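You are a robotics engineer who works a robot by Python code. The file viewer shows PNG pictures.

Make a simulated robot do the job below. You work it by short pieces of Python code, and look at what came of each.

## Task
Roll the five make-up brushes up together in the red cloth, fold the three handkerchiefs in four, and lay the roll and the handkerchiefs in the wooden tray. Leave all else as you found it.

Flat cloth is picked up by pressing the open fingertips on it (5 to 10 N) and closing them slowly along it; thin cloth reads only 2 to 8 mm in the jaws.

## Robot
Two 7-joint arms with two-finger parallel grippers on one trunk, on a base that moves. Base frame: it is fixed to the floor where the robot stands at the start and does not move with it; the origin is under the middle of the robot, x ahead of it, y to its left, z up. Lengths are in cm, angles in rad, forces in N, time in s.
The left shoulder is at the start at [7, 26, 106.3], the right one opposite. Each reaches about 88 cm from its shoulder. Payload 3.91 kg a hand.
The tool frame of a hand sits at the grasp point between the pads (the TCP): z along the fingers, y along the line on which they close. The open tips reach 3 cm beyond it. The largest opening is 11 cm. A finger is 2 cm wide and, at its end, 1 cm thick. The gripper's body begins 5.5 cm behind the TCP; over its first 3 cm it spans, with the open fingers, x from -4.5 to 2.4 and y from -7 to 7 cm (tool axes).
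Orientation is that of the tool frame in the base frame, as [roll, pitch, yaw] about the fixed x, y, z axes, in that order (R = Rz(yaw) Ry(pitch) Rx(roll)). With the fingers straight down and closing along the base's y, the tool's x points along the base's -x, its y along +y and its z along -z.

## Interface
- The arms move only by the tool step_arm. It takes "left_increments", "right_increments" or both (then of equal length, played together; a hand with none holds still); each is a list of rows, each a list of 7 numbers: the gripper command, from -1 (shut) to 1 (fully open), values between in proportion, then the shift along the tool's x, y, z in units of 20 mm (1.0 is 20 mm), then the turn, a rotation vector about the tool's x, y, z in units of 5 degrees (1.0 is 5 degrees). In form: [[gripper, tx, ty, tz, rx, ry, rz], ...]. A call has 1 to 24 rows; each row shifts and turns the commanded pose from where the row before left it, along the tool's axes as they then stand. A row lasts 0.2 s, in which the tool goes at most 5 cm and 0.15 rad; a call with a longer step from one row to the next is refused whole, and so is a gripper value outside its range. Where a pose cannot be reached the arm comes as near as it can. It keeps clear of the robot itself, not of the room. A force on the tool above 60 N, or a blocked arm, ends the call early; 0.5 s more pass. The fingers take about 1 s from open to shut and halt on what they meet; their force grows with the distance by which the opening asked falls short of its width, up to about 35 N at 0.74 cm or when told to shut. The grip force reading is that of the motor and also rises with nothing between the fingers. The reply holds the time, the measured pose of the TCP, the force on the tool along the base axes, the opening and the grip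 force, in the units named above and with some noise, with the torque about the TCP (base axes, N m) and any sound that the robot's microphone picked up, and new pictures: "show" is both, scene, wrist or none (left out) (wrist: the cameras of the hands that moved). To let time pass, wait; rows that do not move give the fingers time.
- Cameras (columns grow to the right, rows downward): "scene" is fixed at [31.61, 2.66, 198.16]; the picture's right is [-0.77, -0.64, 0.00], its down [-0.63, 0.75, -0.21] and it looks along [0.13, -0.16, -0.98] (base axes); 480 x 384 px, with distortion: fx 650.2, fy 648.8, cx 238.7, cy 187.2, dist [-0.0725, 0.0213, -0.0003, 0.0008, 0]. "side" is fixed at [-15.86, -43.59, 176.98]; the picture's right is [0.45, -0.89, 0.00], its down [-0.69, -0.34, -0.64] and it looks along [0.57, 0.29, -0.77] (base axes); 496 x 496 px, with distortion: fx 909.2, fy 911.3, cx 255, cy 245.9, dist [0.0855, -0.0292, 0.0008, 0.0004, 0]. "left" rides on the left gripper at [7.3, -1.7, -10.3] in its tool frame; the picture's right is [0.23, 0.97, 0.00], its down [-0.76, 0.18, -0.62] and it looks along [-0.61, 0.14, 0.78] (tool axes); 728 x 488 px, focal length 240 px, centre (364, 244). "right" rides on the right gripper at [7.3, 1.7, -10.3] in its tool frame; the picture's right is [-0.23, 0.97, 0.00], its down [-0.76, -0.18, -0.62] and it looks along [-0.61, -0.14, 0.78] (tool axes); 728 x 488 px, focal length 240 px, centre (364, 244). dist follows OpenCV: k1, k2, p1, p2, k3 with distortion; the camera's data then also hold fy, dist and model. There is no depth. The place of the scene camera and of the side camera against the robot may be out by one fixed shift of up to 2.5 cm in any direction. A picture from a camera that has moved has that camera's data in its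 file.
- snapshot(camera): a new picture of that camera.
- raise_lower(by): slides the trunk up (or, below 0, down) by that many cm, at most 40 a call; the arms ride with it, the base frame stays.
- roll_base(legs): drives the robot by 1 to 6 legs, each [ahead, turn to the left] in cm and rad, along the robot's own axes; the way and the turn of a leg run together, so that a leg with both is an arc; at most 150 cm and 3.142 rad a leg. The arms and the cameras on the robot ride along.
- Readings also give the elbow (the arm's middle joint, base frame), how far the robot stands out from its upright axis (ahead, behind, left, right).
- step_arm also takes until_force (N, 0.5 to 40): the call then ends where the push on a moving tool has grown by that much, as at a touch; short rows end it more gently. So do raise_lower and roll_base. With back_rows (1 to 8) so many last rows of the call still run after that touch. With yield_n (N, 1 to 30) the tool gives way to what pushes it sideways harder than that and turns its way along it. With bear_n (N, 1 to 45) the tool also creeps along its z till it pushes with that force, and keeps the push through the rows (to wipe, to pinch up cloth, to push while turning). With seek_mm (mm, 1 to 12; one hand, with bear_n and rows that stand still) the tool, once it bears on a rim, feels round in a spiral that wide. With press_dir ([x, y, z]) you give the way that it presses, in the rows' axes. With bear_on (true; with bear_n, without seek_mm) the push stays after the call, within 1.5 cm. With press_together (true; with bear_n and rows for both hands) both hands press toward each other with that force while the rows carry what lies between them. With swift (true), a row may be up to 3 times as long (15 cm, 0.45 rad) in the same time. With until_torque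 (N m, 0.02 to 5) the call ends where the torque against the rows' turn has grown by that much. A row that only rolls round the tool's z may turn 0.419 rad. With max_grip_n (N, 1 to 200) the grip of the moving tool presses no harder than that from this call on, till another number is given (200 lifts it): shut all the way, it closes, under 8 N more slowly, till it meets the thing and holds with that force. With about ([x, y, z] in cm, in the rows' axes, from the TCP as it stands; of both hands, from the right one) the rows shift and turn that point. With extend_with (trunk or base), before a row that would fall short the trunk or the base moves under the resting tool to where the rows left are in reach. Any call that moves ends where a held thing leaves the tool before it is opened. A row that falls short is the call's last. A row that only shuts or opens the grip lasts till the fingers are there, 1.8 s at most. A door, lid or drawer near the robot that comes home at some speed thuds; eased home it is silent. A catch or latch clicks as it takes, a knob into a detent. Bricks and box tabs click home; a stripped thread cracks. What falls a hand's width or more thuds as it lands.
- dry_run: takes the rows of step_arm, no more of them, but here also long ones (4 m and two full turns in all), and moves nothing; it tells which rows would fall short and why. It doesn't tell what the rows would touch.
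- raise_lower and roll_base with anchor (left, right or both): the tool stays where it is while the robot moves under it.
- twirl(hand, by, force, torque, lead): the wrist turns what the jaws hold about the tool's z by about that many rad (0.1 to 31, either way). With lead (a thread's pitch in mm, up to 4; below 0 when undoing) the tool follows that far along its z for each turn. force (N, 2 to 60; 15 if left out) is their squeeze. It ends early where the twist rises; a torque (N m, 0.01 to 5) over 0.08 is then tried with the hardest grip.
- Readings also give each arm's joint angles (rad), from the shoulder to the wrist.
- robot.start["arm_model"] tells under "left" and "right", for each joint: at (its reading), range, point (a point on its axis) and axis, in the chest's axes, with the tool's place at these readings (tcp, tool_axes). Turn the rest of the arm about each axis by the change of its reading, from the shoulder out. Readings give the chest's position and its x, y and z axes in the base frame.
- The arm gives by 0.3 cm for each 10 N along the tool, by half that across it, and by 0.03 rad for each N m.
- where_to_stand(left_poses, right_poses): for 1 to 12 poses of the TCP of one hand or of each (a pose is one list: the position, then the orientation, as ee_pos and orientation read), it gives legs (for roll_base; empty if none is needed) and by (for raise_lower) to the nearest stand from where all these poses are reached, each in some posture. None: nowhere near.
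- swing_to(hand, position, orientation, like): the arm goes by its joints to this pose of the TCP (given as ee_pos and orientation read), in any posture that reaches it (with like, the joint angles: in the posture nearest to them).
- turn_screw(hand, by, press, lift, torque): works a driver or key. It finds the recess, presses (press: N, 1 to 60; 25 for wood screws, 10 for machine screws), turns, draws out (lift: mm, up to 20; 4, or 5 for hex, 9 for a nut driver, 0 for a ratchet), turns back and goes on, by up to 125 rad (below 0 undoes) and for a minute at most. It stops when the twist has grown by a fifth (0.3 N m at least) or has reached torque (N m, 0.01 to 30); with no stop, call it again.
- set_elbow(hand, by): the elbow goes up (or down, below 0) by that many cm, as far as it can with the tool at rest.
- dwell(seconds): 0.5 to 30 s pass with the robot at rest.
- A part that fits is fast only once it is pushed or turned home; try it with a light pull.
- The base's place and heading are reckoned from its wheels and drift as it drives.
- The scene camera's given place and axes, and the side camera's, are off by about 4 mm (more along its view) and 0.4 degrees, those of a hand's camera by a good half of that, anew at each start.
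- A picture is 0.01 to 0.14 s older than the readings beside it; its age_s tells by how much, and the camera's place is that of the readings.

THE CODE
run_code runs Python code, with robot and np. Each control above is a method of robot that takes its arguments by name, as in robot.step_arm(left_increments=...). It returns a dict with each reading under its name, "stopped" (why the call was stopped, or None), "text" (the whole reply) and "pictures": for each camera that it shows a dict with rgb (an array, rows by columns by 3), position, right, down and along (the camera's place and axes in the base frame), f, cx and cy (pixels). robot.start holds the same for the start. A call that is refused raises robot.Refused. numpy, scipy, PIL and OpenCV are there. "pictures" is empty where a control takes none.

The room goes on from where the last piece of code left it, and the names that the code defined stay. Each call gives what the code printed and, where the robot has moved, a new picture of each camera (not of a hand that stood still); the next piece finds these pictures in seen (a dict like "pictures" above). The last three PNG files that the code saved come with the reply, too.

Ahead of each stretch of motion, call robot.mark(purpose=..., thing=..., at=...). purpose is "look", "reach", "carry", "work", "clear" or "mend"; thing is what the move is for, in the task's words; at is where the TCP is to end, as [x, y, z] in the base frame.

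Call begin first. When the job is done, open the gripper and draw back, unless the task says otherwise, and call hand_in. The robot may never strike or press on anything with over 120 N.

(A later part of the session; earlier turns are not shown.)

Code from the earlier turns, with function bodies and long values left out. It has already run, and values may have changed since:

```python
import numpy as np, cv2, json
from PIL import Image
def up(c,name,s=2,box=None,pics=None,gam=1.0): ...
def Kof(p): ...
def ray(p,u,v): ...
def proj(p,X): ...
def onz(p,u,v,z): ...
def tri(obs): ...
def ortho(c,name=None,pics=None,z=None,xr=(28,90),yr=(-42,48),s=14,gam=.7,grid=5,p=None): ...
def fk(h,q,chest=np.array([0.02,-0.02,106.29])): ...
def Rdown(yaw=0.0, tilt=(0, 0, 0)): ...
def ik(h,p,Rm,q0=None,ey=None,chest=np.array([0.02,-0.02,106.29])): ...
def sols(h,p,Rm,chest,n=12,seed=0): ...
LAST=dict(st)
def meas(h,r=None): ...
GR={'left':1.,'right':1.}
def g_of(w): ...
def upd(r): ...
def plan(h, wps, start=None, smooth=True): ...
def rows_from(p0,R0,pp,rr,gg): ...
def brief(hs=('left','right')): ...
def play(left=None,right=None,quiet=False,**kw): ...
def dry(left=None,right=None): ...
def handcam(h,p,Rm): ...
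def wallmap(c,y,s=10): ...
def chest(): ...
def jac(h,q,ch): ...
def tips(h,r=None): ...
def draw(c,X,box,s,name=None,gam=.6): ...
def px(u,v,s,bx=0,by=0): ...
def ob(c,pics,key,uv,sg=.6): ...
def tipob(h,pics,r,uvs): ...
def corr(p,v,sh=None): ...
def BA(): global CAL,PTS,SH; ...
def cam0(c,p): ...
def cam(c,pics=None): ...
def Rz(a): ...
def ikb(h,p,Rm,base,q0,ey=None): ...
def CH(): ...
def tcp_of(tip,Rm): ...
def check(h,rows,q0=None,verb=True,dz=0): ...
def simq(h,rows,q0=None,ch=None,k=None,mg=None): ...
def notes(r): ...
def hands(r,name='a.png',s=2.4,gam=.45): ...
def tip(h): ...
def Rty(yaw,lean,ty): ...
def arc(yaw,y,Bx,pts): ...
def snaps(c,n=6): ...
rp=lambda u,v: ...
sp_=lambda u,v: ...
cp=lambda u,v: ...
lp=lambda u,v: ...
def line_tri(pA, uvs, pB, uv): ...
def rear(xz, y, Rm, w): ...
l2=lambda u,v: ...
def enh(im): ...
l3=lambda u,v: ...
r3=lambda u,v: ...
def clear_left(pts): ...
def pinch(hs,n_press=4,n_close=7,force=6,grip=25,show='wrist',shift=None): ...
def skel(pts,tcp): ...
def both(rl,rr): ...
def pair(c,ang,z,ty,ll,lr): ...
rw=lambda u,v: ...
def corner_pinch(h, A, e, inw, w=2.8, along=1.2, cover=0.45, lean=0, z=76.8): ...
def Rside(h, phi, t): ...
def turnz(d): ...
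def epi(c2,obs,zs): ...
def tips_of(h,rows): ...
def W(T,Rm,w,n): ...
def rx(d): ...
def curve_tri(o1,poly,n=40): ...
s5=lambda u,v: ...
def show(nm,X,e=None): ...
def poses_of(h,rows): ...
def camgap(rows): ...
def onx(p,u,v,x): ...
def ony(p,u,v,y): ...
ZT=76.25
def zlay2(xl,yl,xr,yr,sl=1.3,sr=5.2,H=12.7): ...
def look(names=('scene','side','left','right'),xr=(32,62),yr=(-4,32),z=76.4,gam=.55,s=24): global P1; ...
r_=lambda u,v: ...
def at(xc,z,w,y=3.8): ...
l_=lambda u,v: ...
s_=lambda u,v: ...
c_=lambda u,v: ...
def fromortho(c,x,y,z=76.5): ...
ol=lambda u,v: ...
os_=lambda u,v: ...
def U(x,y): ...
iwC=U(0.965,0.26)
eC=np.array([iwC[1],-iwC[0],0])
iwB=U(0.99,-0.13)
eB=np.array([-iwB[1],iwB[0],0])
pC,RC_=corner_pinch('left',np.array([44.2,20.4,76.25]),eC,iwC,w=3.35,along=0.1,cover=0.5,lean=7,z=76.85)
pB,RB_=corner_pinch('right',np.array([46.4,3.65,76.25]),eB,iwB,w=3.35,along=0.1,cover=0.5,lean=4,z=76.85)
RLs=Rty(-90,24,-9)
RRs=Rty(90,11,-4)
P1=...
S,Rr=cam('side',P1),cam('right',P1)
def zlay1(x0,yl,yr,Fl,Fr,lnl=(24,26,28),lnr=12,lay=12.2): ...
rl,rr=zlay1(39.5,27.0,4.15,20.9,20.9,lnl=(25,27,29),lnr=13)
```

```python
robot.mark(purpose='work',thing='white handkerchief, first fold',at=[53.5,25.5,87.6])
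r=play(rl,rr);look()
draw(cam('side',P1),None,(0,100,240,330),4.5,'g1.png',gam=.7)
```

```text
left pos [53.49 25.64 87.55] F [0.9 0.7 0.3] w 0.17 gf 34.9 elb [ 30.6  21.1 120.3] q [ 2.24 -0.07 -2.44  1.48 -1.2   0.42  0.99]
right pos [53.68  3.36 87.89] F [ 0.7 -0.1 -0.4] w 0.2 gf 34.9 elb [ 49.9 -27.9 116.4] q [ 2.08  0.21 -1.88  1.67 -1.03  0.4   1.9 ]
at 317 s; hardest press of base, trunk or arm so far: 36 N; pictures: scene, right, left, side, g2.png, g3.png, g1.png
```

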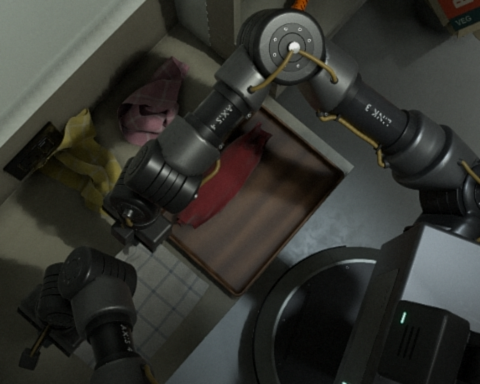

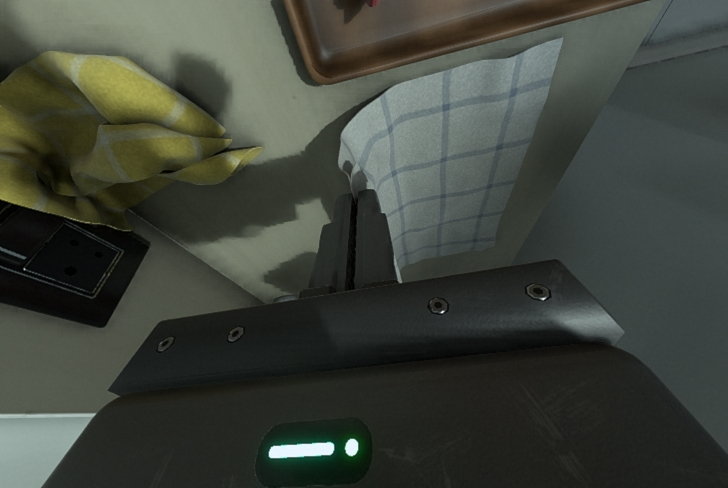

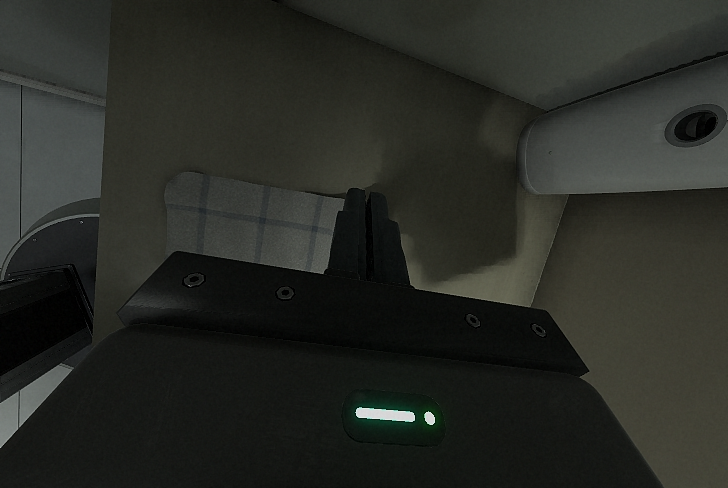

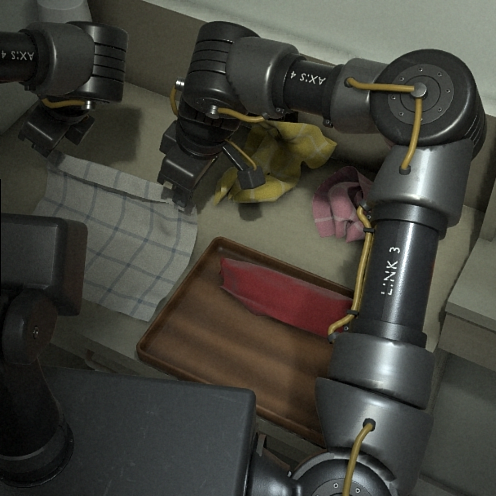

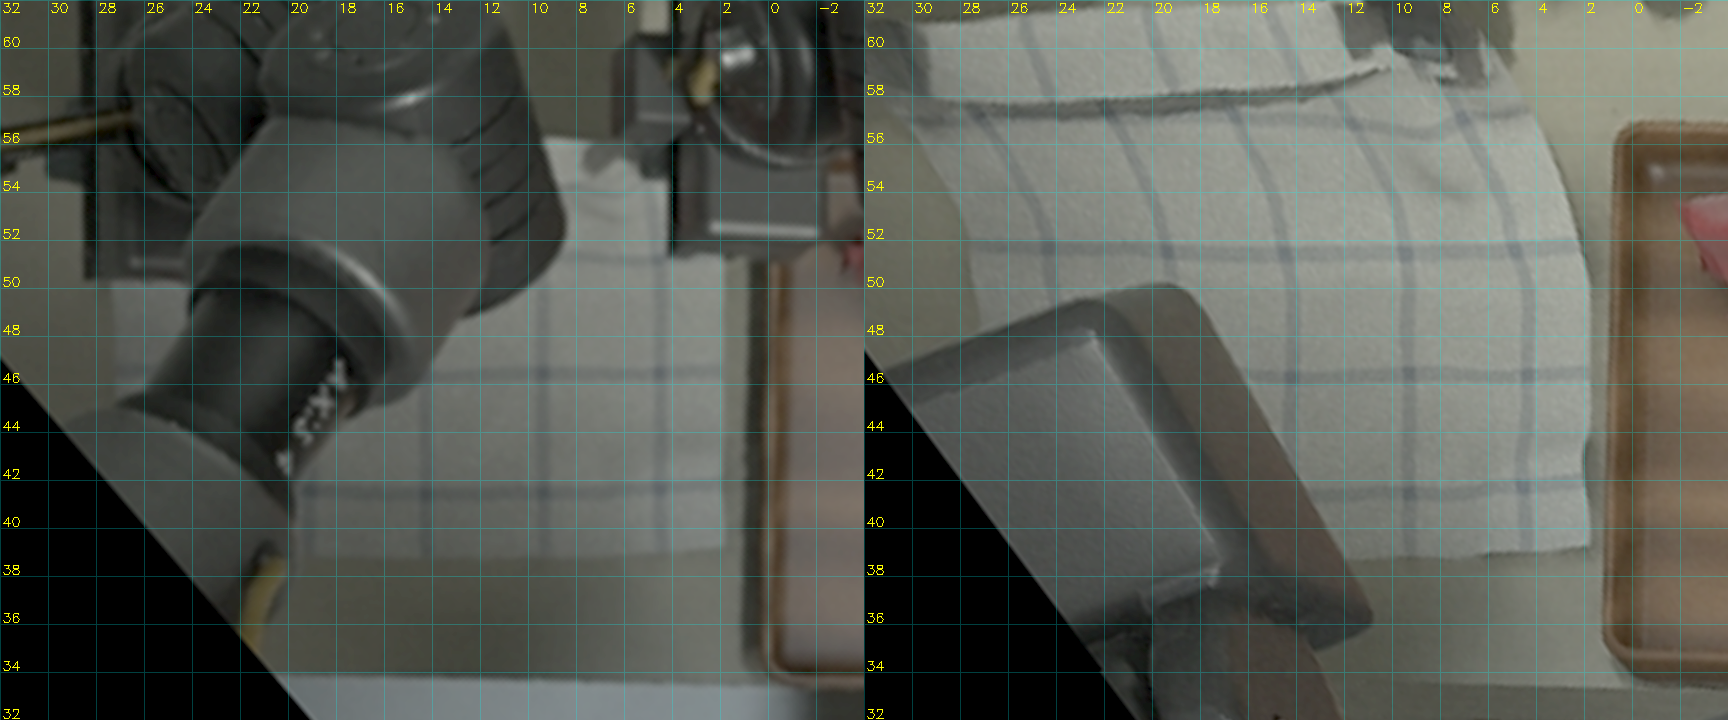

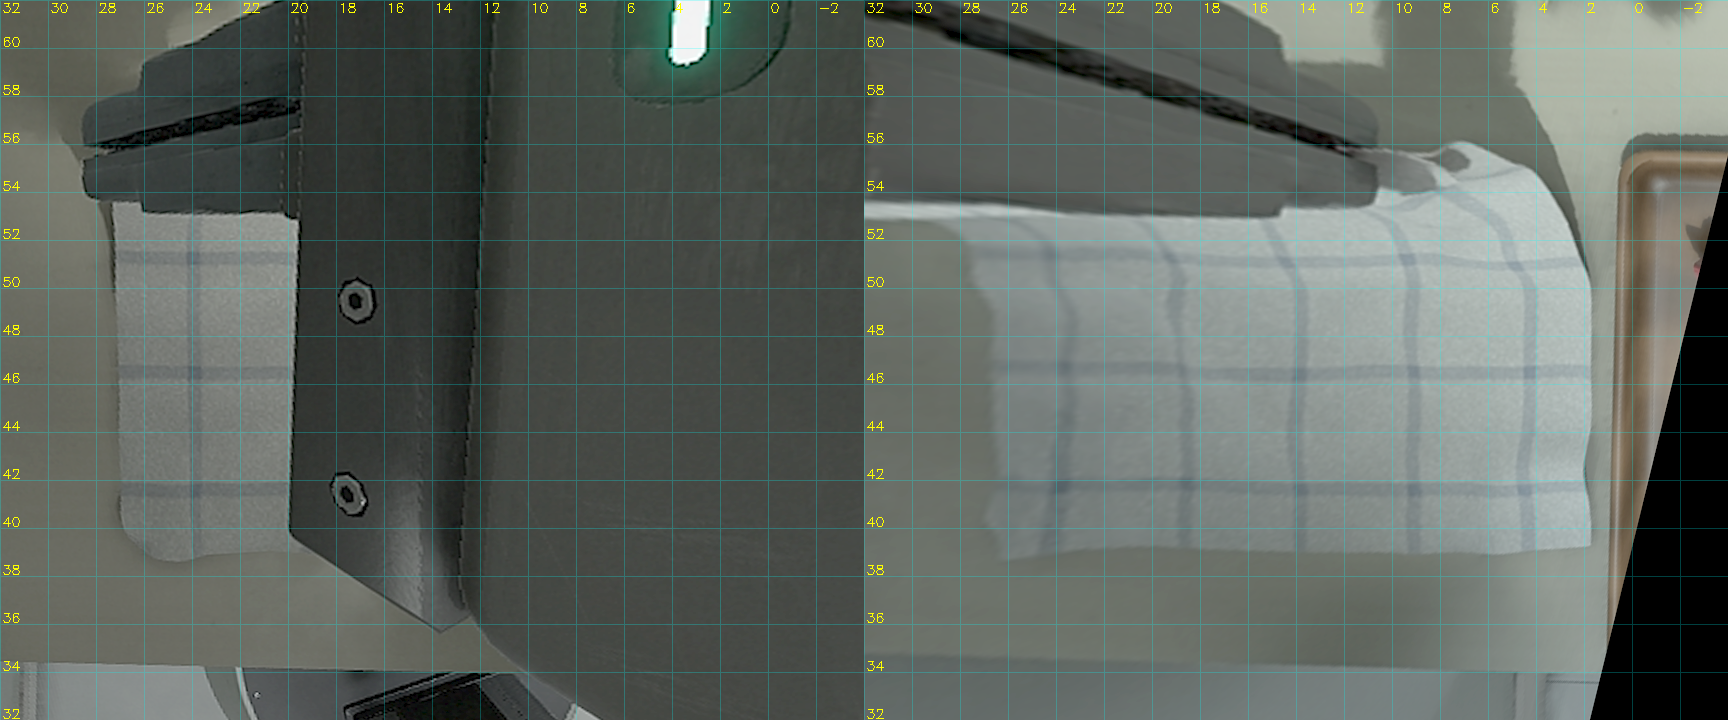

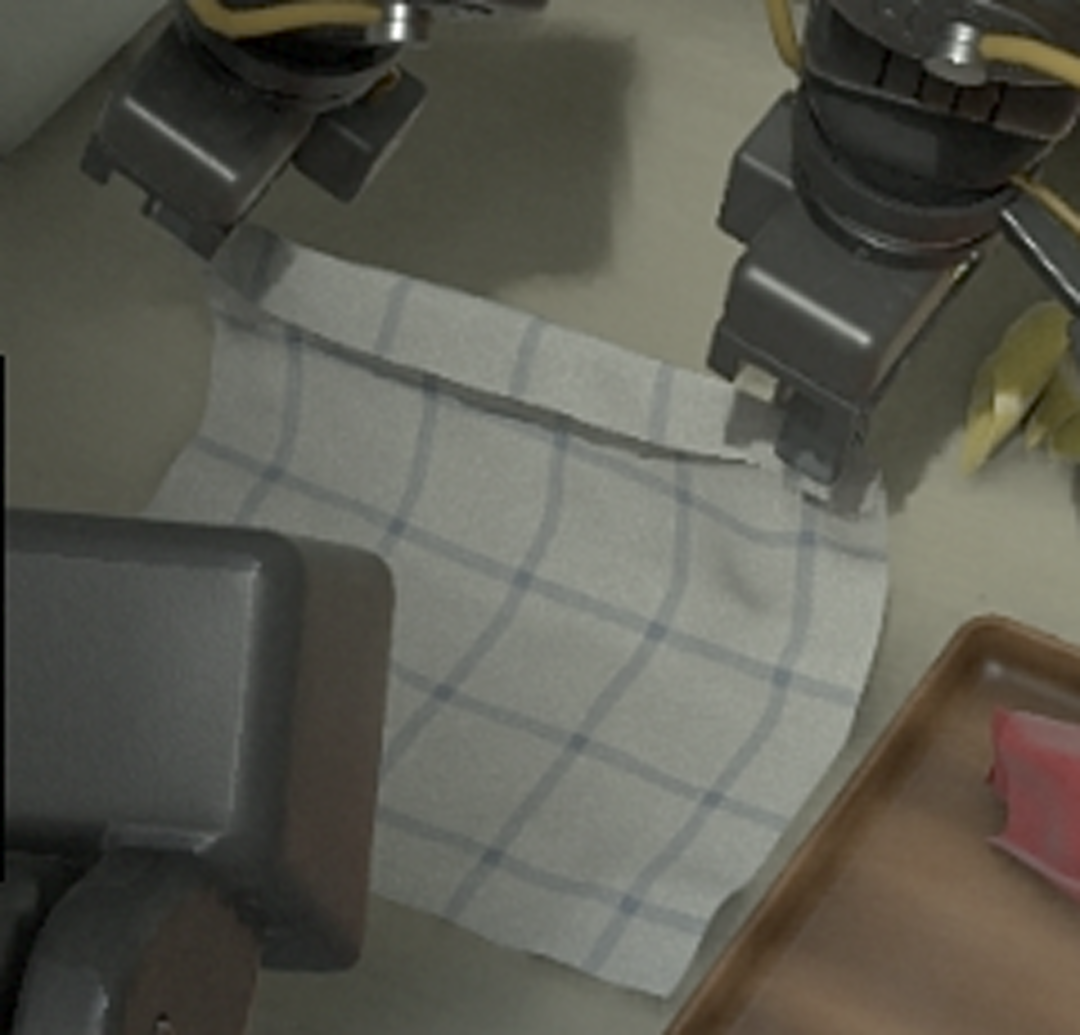

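```python
def zlay2(xl,yl,xr,yr,sl=4.2,sr=4.2,H=12.6,lnl=22,lnr=4):
    Fl,Fr=H-sl,H-sr;a=np.radians(45)
    rl=plan('left',[W((xl+H-0.89*Fl*np.cos(a),yl-0.1,ZT+0.6+0.86*Fl*np.sin(a)),Rty(-90,lnl+4,-2),0,6),W((xl+sl,yl,76.75+0.9*np.sin(np.radians(lnl))),Rty(-90,lnl,0),0,7)])
    rr=plan('right',[W((xr+H-0.89*Fr*np.cos(a),yr,ZT+0.6+0.86*Fr*np.sin(a)),Rty(90,lnr+7,0),0,6),W((xr+sr,yr,76.75+0.9*np.sin(np.radians(lnr))),Rty(90,lnr,0),0,7)])
    return rl,rr
def spread(hs,w1=4.0,force=4,N=7):
    a={}
    for h in hs:
        p,Rm=meas(h);g0=GR[h];g1=g_of(w1);w0=LAST[h+'_width'];sg=-np.sign(Rm[0,1]);gs=g_of(max(w0,0.2))
        a[h]=[[g0,0,0,0,0,0,0] for _ in range(3)]+[[float(gs+(g1-gs)*(i+1)/N),0,float(sg*(w1-w0)/2/2/N),0,0,0,0] for i in range(N)]+[[float(g1),0,0,0,0,0,0]]
    return play(a.get('left'),a.get('right'),bear_n=force,show='wrist')
rl,rr=zlay2(38.9,27.3,38.9,4.1,lnl=22,lnr=6)
camgap(rl)
if both(rl,rr):
    robot.mark(purpose='work',thing='white handkerchief, first fold',at=[43.1,26.2,79.8])
    r=play(rl,rr,show='wrist');hands(r,'g1.png',gam=.55)
```

```text
left camera: gap to dryer 3.4, ymax 29.1, zmin 92.2
left: end elbow [ 29.15  30.82 117.11] q [ 2.13  0.2  -2.25  1.91 -1.26  0.22  1.2 ] err 0.00 elbow ymax/xmax 30.8/30.6 gaps wall/dryer [4.08 4.81]
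right: end elbow [ 49.06 -20.86 113.85] q [ 2.    0.03 -1.87  1.89 -1.07  0.26  2.22] err 0.00 elbow ymax/xmax -20.9/49.8
arm-arm min 14.3 end 14.9
dry: every row is in reach
left pos [43.14 26.13 79.84] F [0.3 0.1 0.2] w 0.17 gf 34.7 elb [ 29.1  29.9 118.1] q [ 2.16  0.18 -2.31  1.92 -1.2   0.24  1.21]
right pos [43.03  3.76 79.83] F [0.7 0.  0. ] w 0.2 gf 34.6 elb [ 49.1 -20.9 113.8] q [ 2.    0.03 -1.87  1.89 -1.08  0.26  2.22]
at 320 s; hardest press of base, trunk or arm so far: 36 N; pictures: scene, right, left, side, g1.png
```

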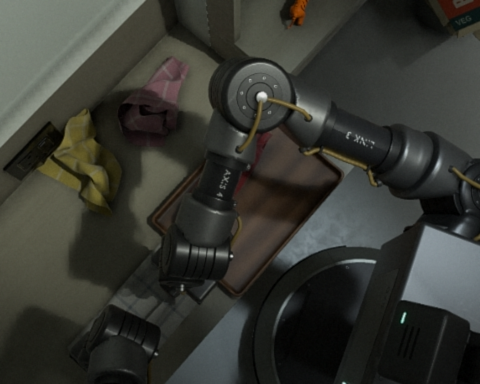

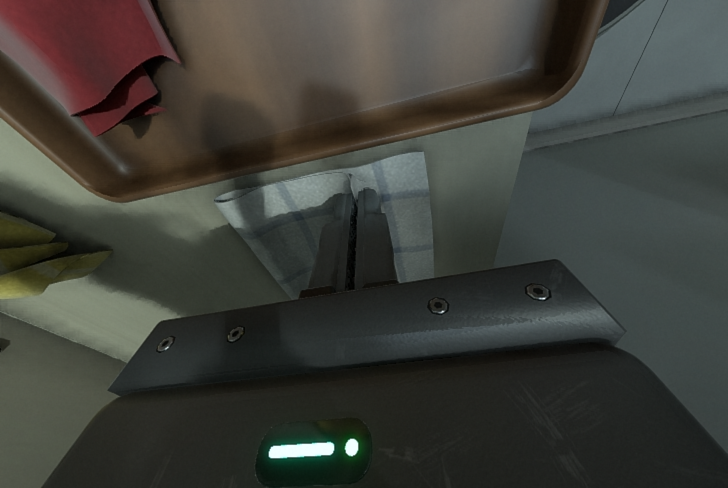

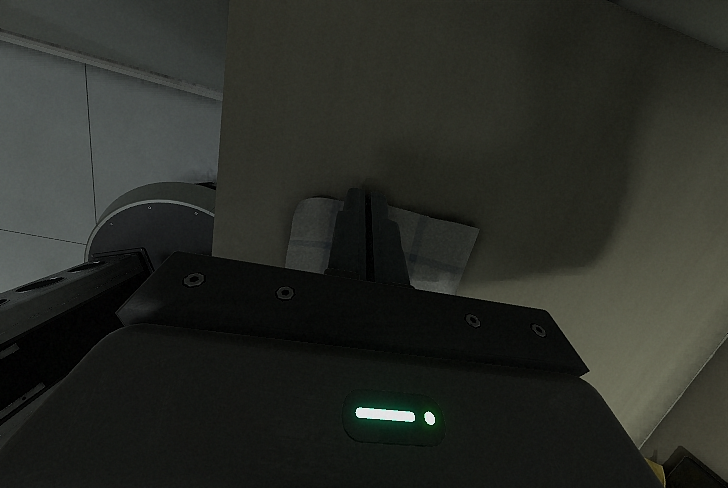

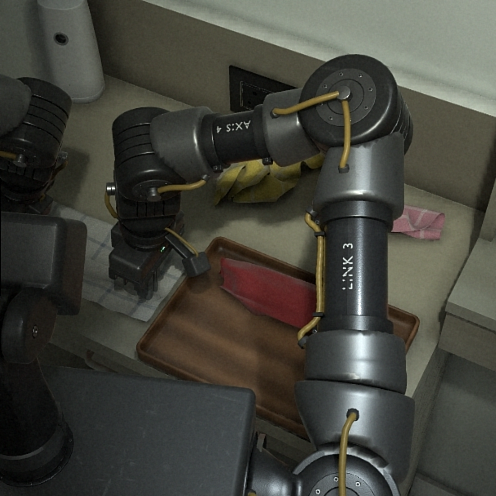

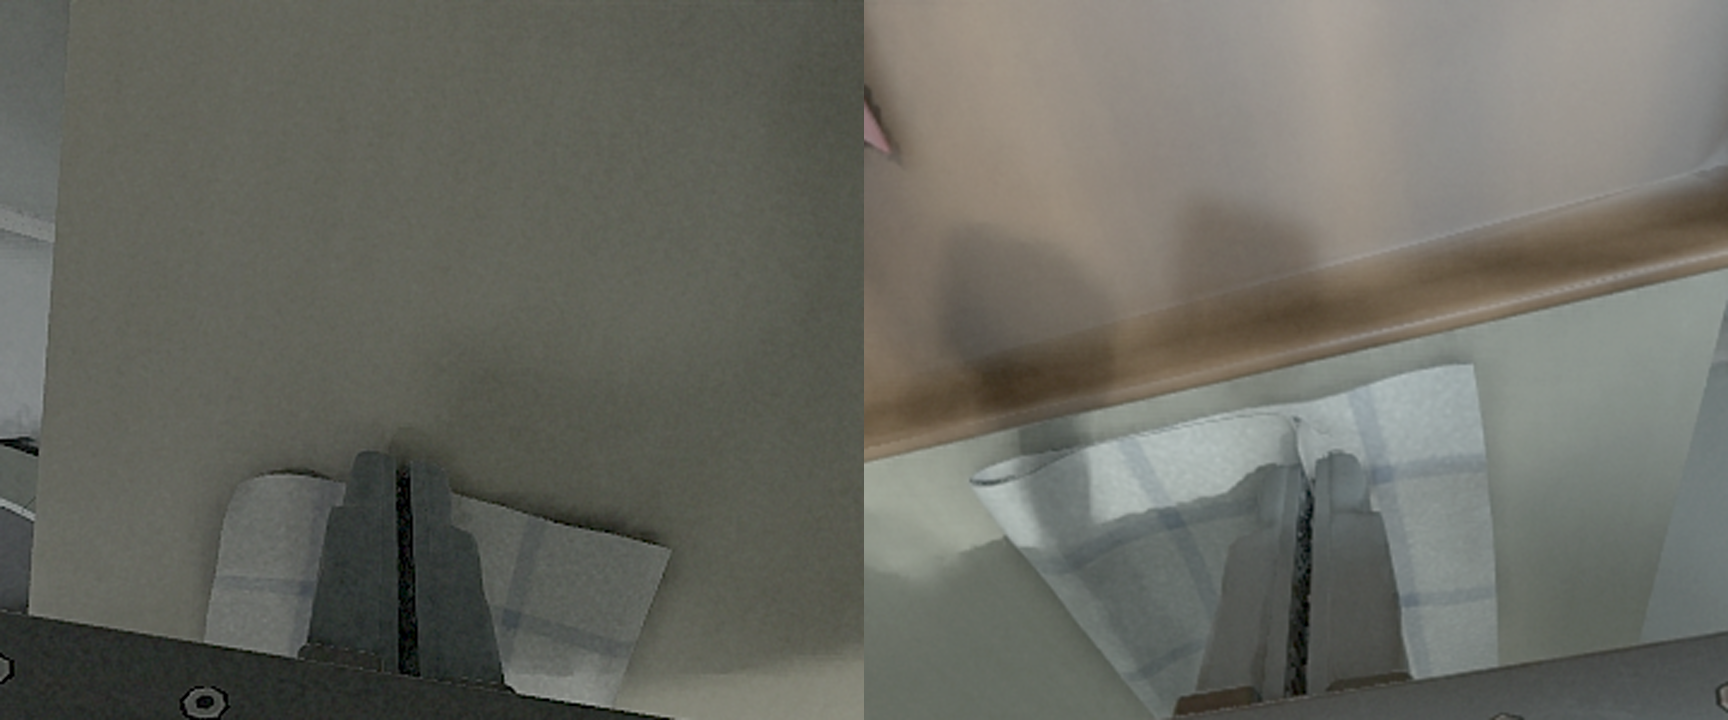

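```python
robot.mark(purpose='work',thing='white handkerchief, spreading the pinched corners',at=[41.2,26.3,79.3])
r=spread(['left','right'],w1=4.0,force=4);hands(r,'g1.png',gam=.55)
```

```text
left pos [41.27 26.38 79.29] F [1.7 0.1 4.9] w 4.03 gf 0.0 elb [ 28.6  30.9 118. ] q [ 2.16  0.21 -2.3   2.   -1.2   0.2   1.27]
right pos [41.18  3.8  79.23] F [ 1.5 -0.1  4.1] w 3.99 gf 0.1 elb [ 49.  -20.1 113.4] q [ 1.99  0.01 -1.85  1.93 -1.08  0.22  2.27]
at 322 s; hardest press of base, trunk or arm so far: 36 N; pictures: scene, right, left, side, g1.png
```

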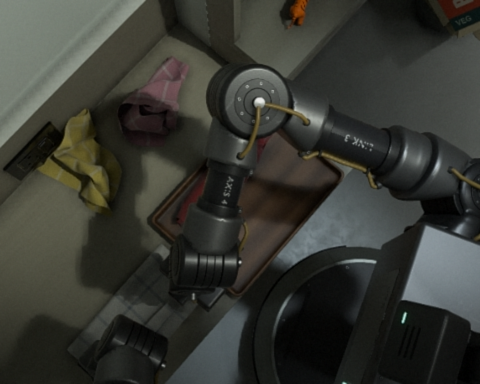

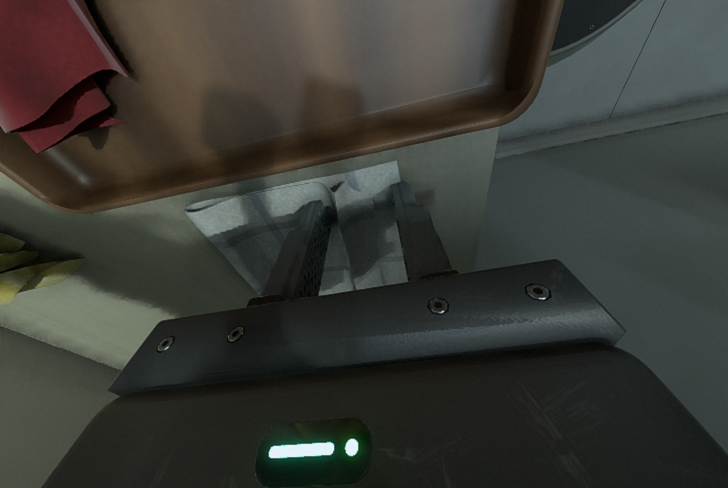

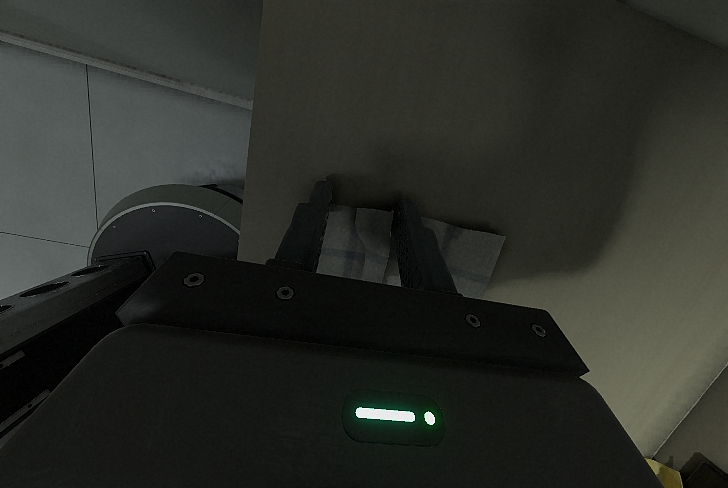

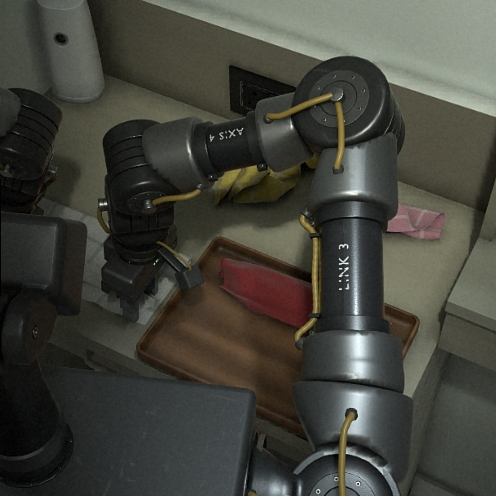

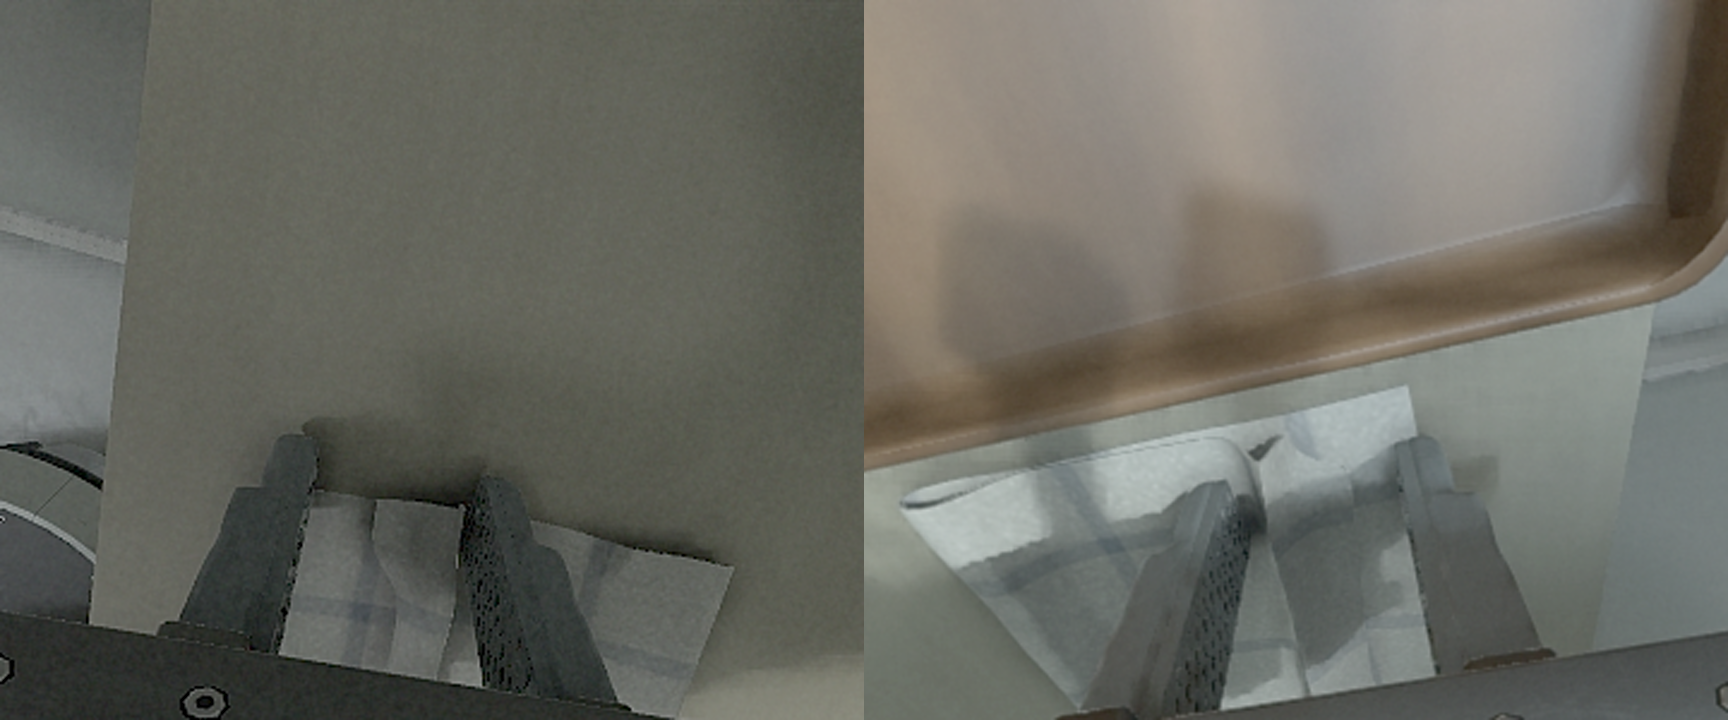

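```python
P1={c:snaps(c,12) for c in ('left','right','side')}
a=draw(cam('left',P1),None,(300,170,430,290),7,gam=.42);b=draw(cam('right',P1),None,(300,170,430,290),7,gam=.6)
Image.fromarray(np.hstack([a,b])).save('g1.png')
Image.fromarray(np.hstack([ortho('left',None,P1,z=76.45,xr=(37,53),yr=(16,30),s=55,grid=1,gam=.42),ortho('right',None,P1,z=76.45,xr=(37,53),yr=(0,14),s=55,grid=1,gam=.55)])).save('g2.png')
```

```text
at 322 s; hardest press of base, trunk or arm so far: 36 N; pictures: g1.png, g2.png
```

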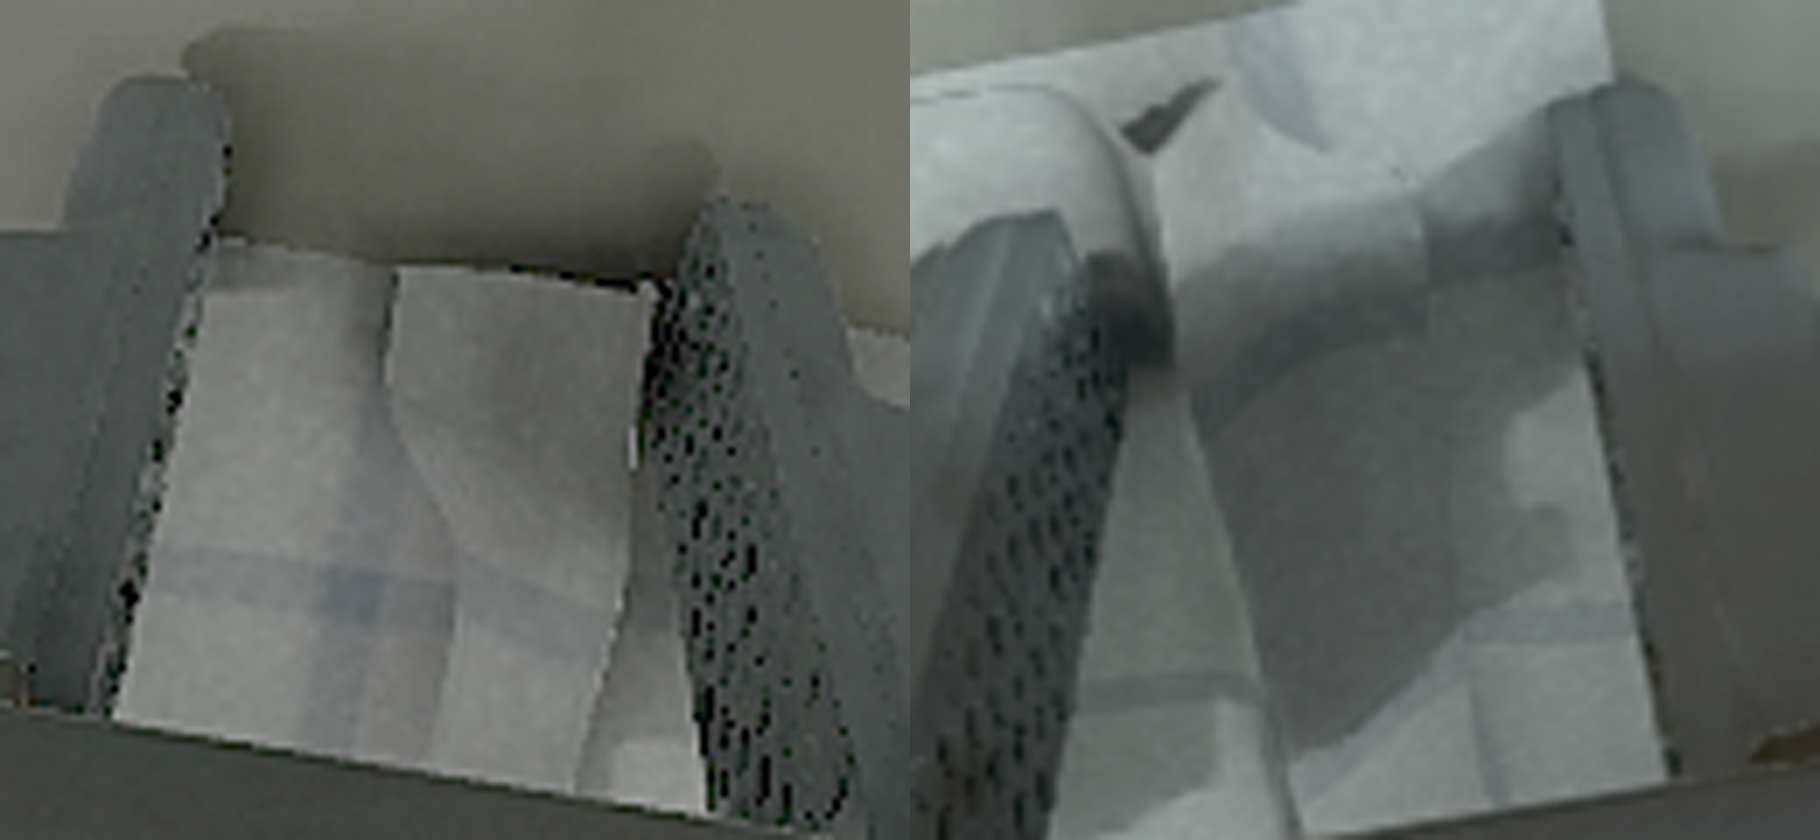

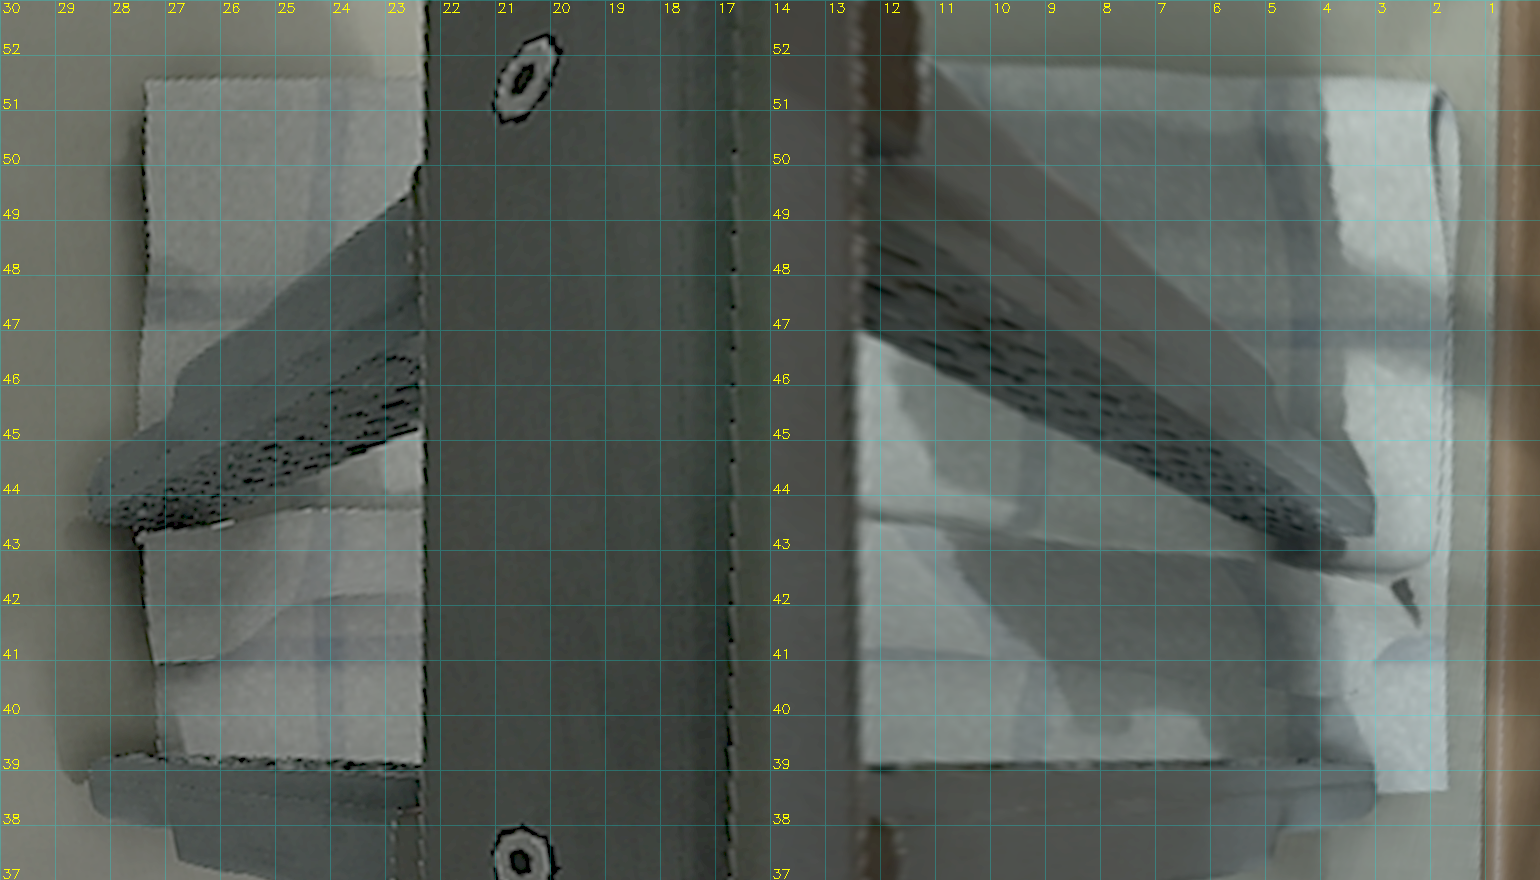

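```python
def spread(hs,w1,force=4,N=7):
    a={}
    for h in hs:
        p,Rm=meas(h);g0=GR[h];g1=g_of(w1[h]);w0=LAST[h+'_width'];sg=-np.sign(Rm[0,1]);gs=max(g0,g_of(0.2))
        a[h]=[[g0,0,0,0,0,0,0] for _ in range(3)]+[[float(gs+(g1-gs)*(i+1)/N),0,float(sg*(w1[h]-w0)/2/2/N),0,0,0,0] for i in range(N)]+[[float(g1),0,0,0,0,0,0]]
    return play(a.get('left'),a.get('right'),bear_n=force,show='wrist')
pl,Rl=meas('left');pr,Rr_=meas('right')
RLp=Rty(-90,11,0);RRp=Rty(90,5,0)
TL=np.array([42.7+1.15,23.3,76.85]);TR=np.array([41.3+1.7,6.2,76.8])
rl=plan('left',[(pl+[0.2,-0.4,2.3],None,4,3),W(TL+[-0.3,0,1.8],RLp,2.8,4),W(TL,RLp,2.3,3)])
rr=plan('right',[(pr+[0.2,0.2,2.3],None,4,3),W(TR+[-0.1,0,1.8],RRp,3.4,4),W(TR,RRp,3.4,3)])
if both(rl,rr):
    robot.mark(purpose='work',thing='white handkerchief, smoothing the pleat in its hem',at=[float(x) for x in tcp_of(TL,RLp)])
    r=play(rl,rr,show='wrist');hands(r,'g1.png',gam=.5)
```

```text
left: end elbow [ 28.43  32.8  116.44] q [ 2.11  0.26 -2.18  1.89 -1.18  0.29  1.18] err 0.00 elbow ymax/xmax 32.8/28.4 gaps wall/dryer [2.1  5.02]
right: end elbow [ 48.2  -18.65 113.56] q [ 1.99 -0.03 -1.87  1.79 -1.09  0.29  2.19] err 0.00 elbow ymax/xmax -18.7/48.8
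arm-arm min 13.6 end 13.9
dry: every row is in reach
left pos [43.78 22.75 79.6 ] F [0.3 0.2 0.3] w 1.35 gf 0.0 elb [ 28.4  31.9 117.4] q [ 2.14  0.24 -2.24  1.89 -1.11  0.31  1.19]
right pos [43.02  5.99 79.59] F [ 0.4  0.1 -0.4] w 3.4 gf 0.0 elb [ 48.5 -18.7 113.1] q [ 1.98 -0.03 -1.86  1.79 -1.1   0.29  2.19]
at 326 s; hardest press of base, trunk or arm so far: 36 N; pictures: scene, right, left, side, g1.png
```

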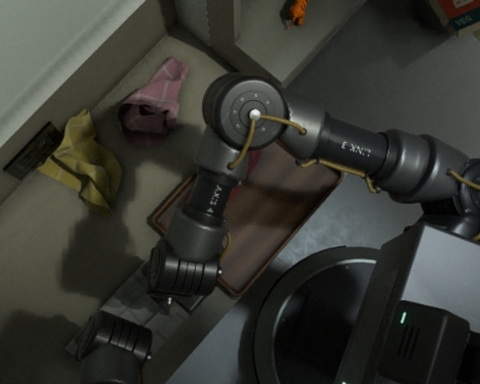

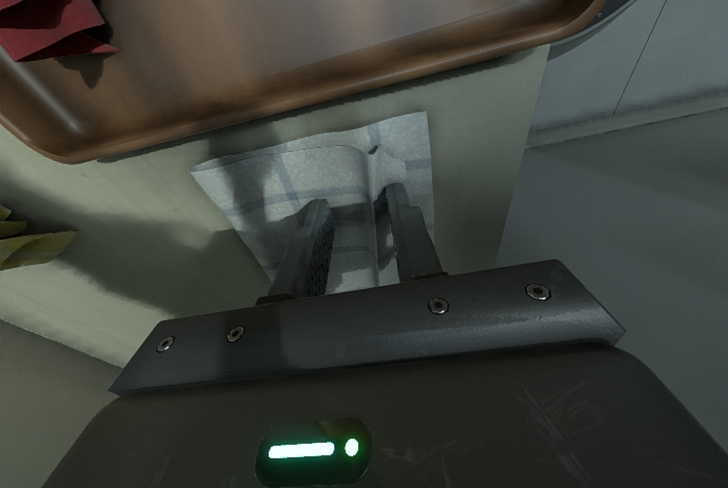

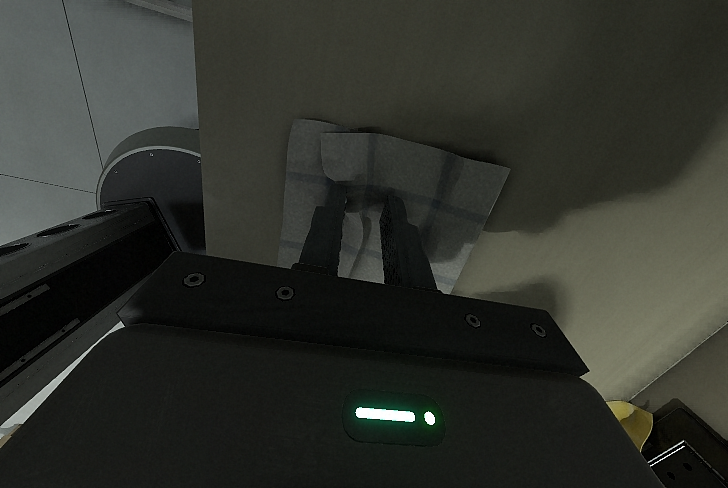

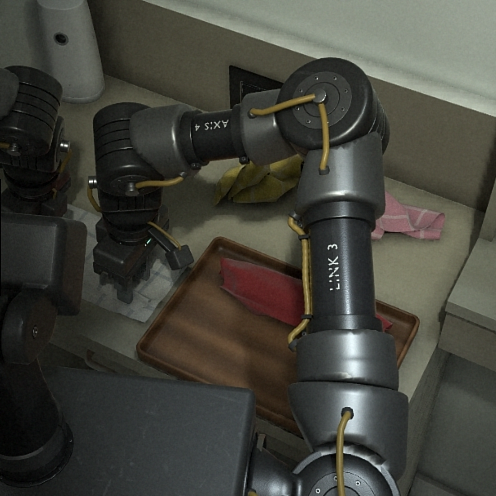

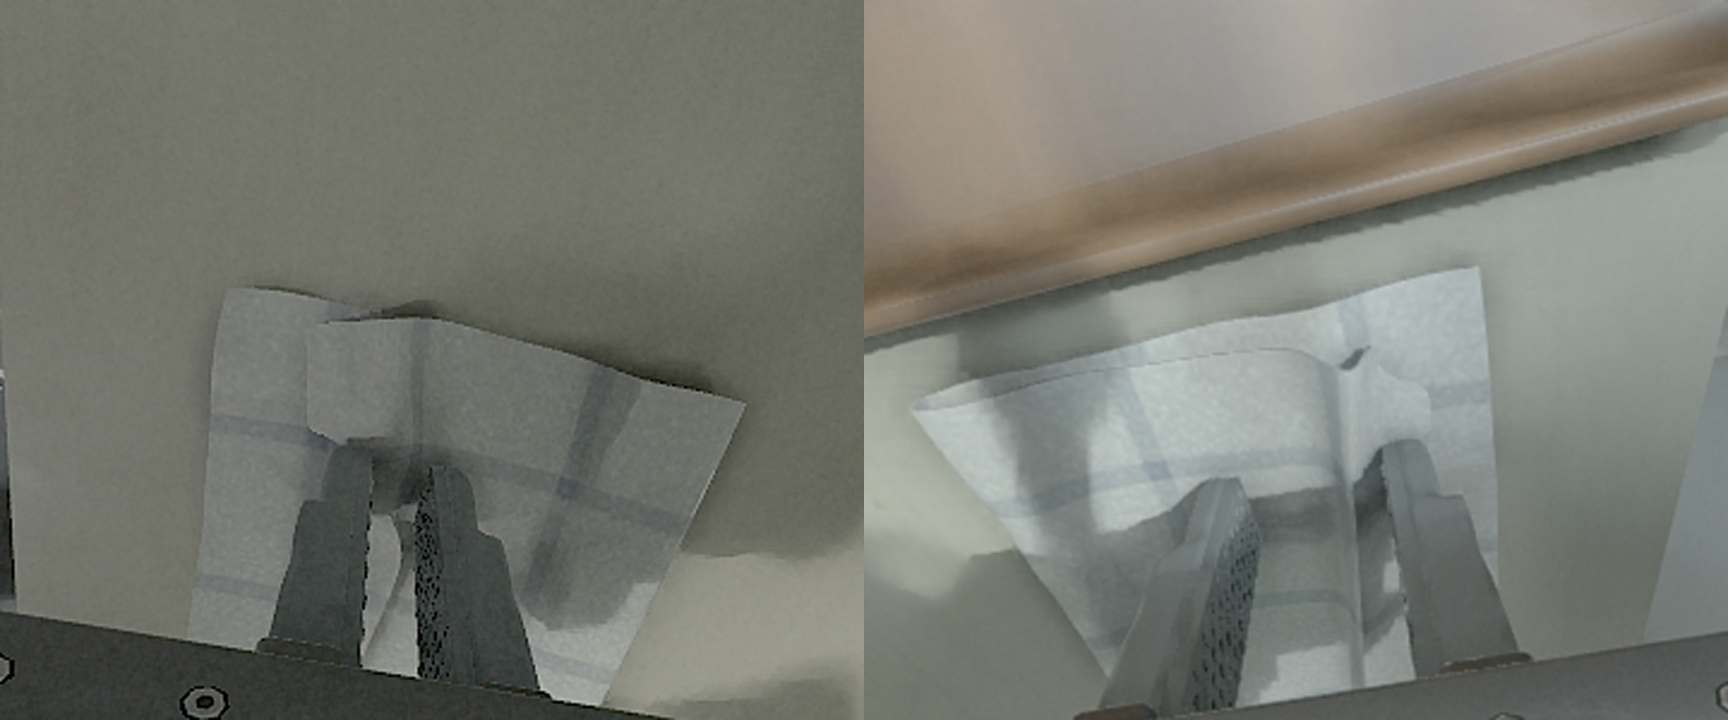

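```python
import inspect
print(meas('left'),meas('right'),GR)
look(['scene','side','left','right'],(33,58),(-3,32),76.4,1.0,24) if False else None
```

```text
(array([43.78, 22.75, 79.6 ]), array([[ 0.01,  1.  , -0.  ],
       [ 0.98, -0.  ,  0.19],
       [ 0.19, -0.01, -0.98]])) (array([43.02,  5.99, 79.59]), array([[-0.  , -1.  , -0.01],
       [-1.  ,  0.  ,  0.09],
       [-0.09,  0.01, -1.  ]])) {'left': -0.5818181818181818, 'right': -0.38181818181818183}
at 326 s; hardest press of base, trunk or arm so far: 36 N; pictures: none, as the robot has not moved
```

```python
look(xr=(34,56),yr=(-2,30),s=26)
```

```text
at 326 s; hardest press of base, trunk or arm so far: 36 N; pictures: g1.png, g2.png, g3.png
```

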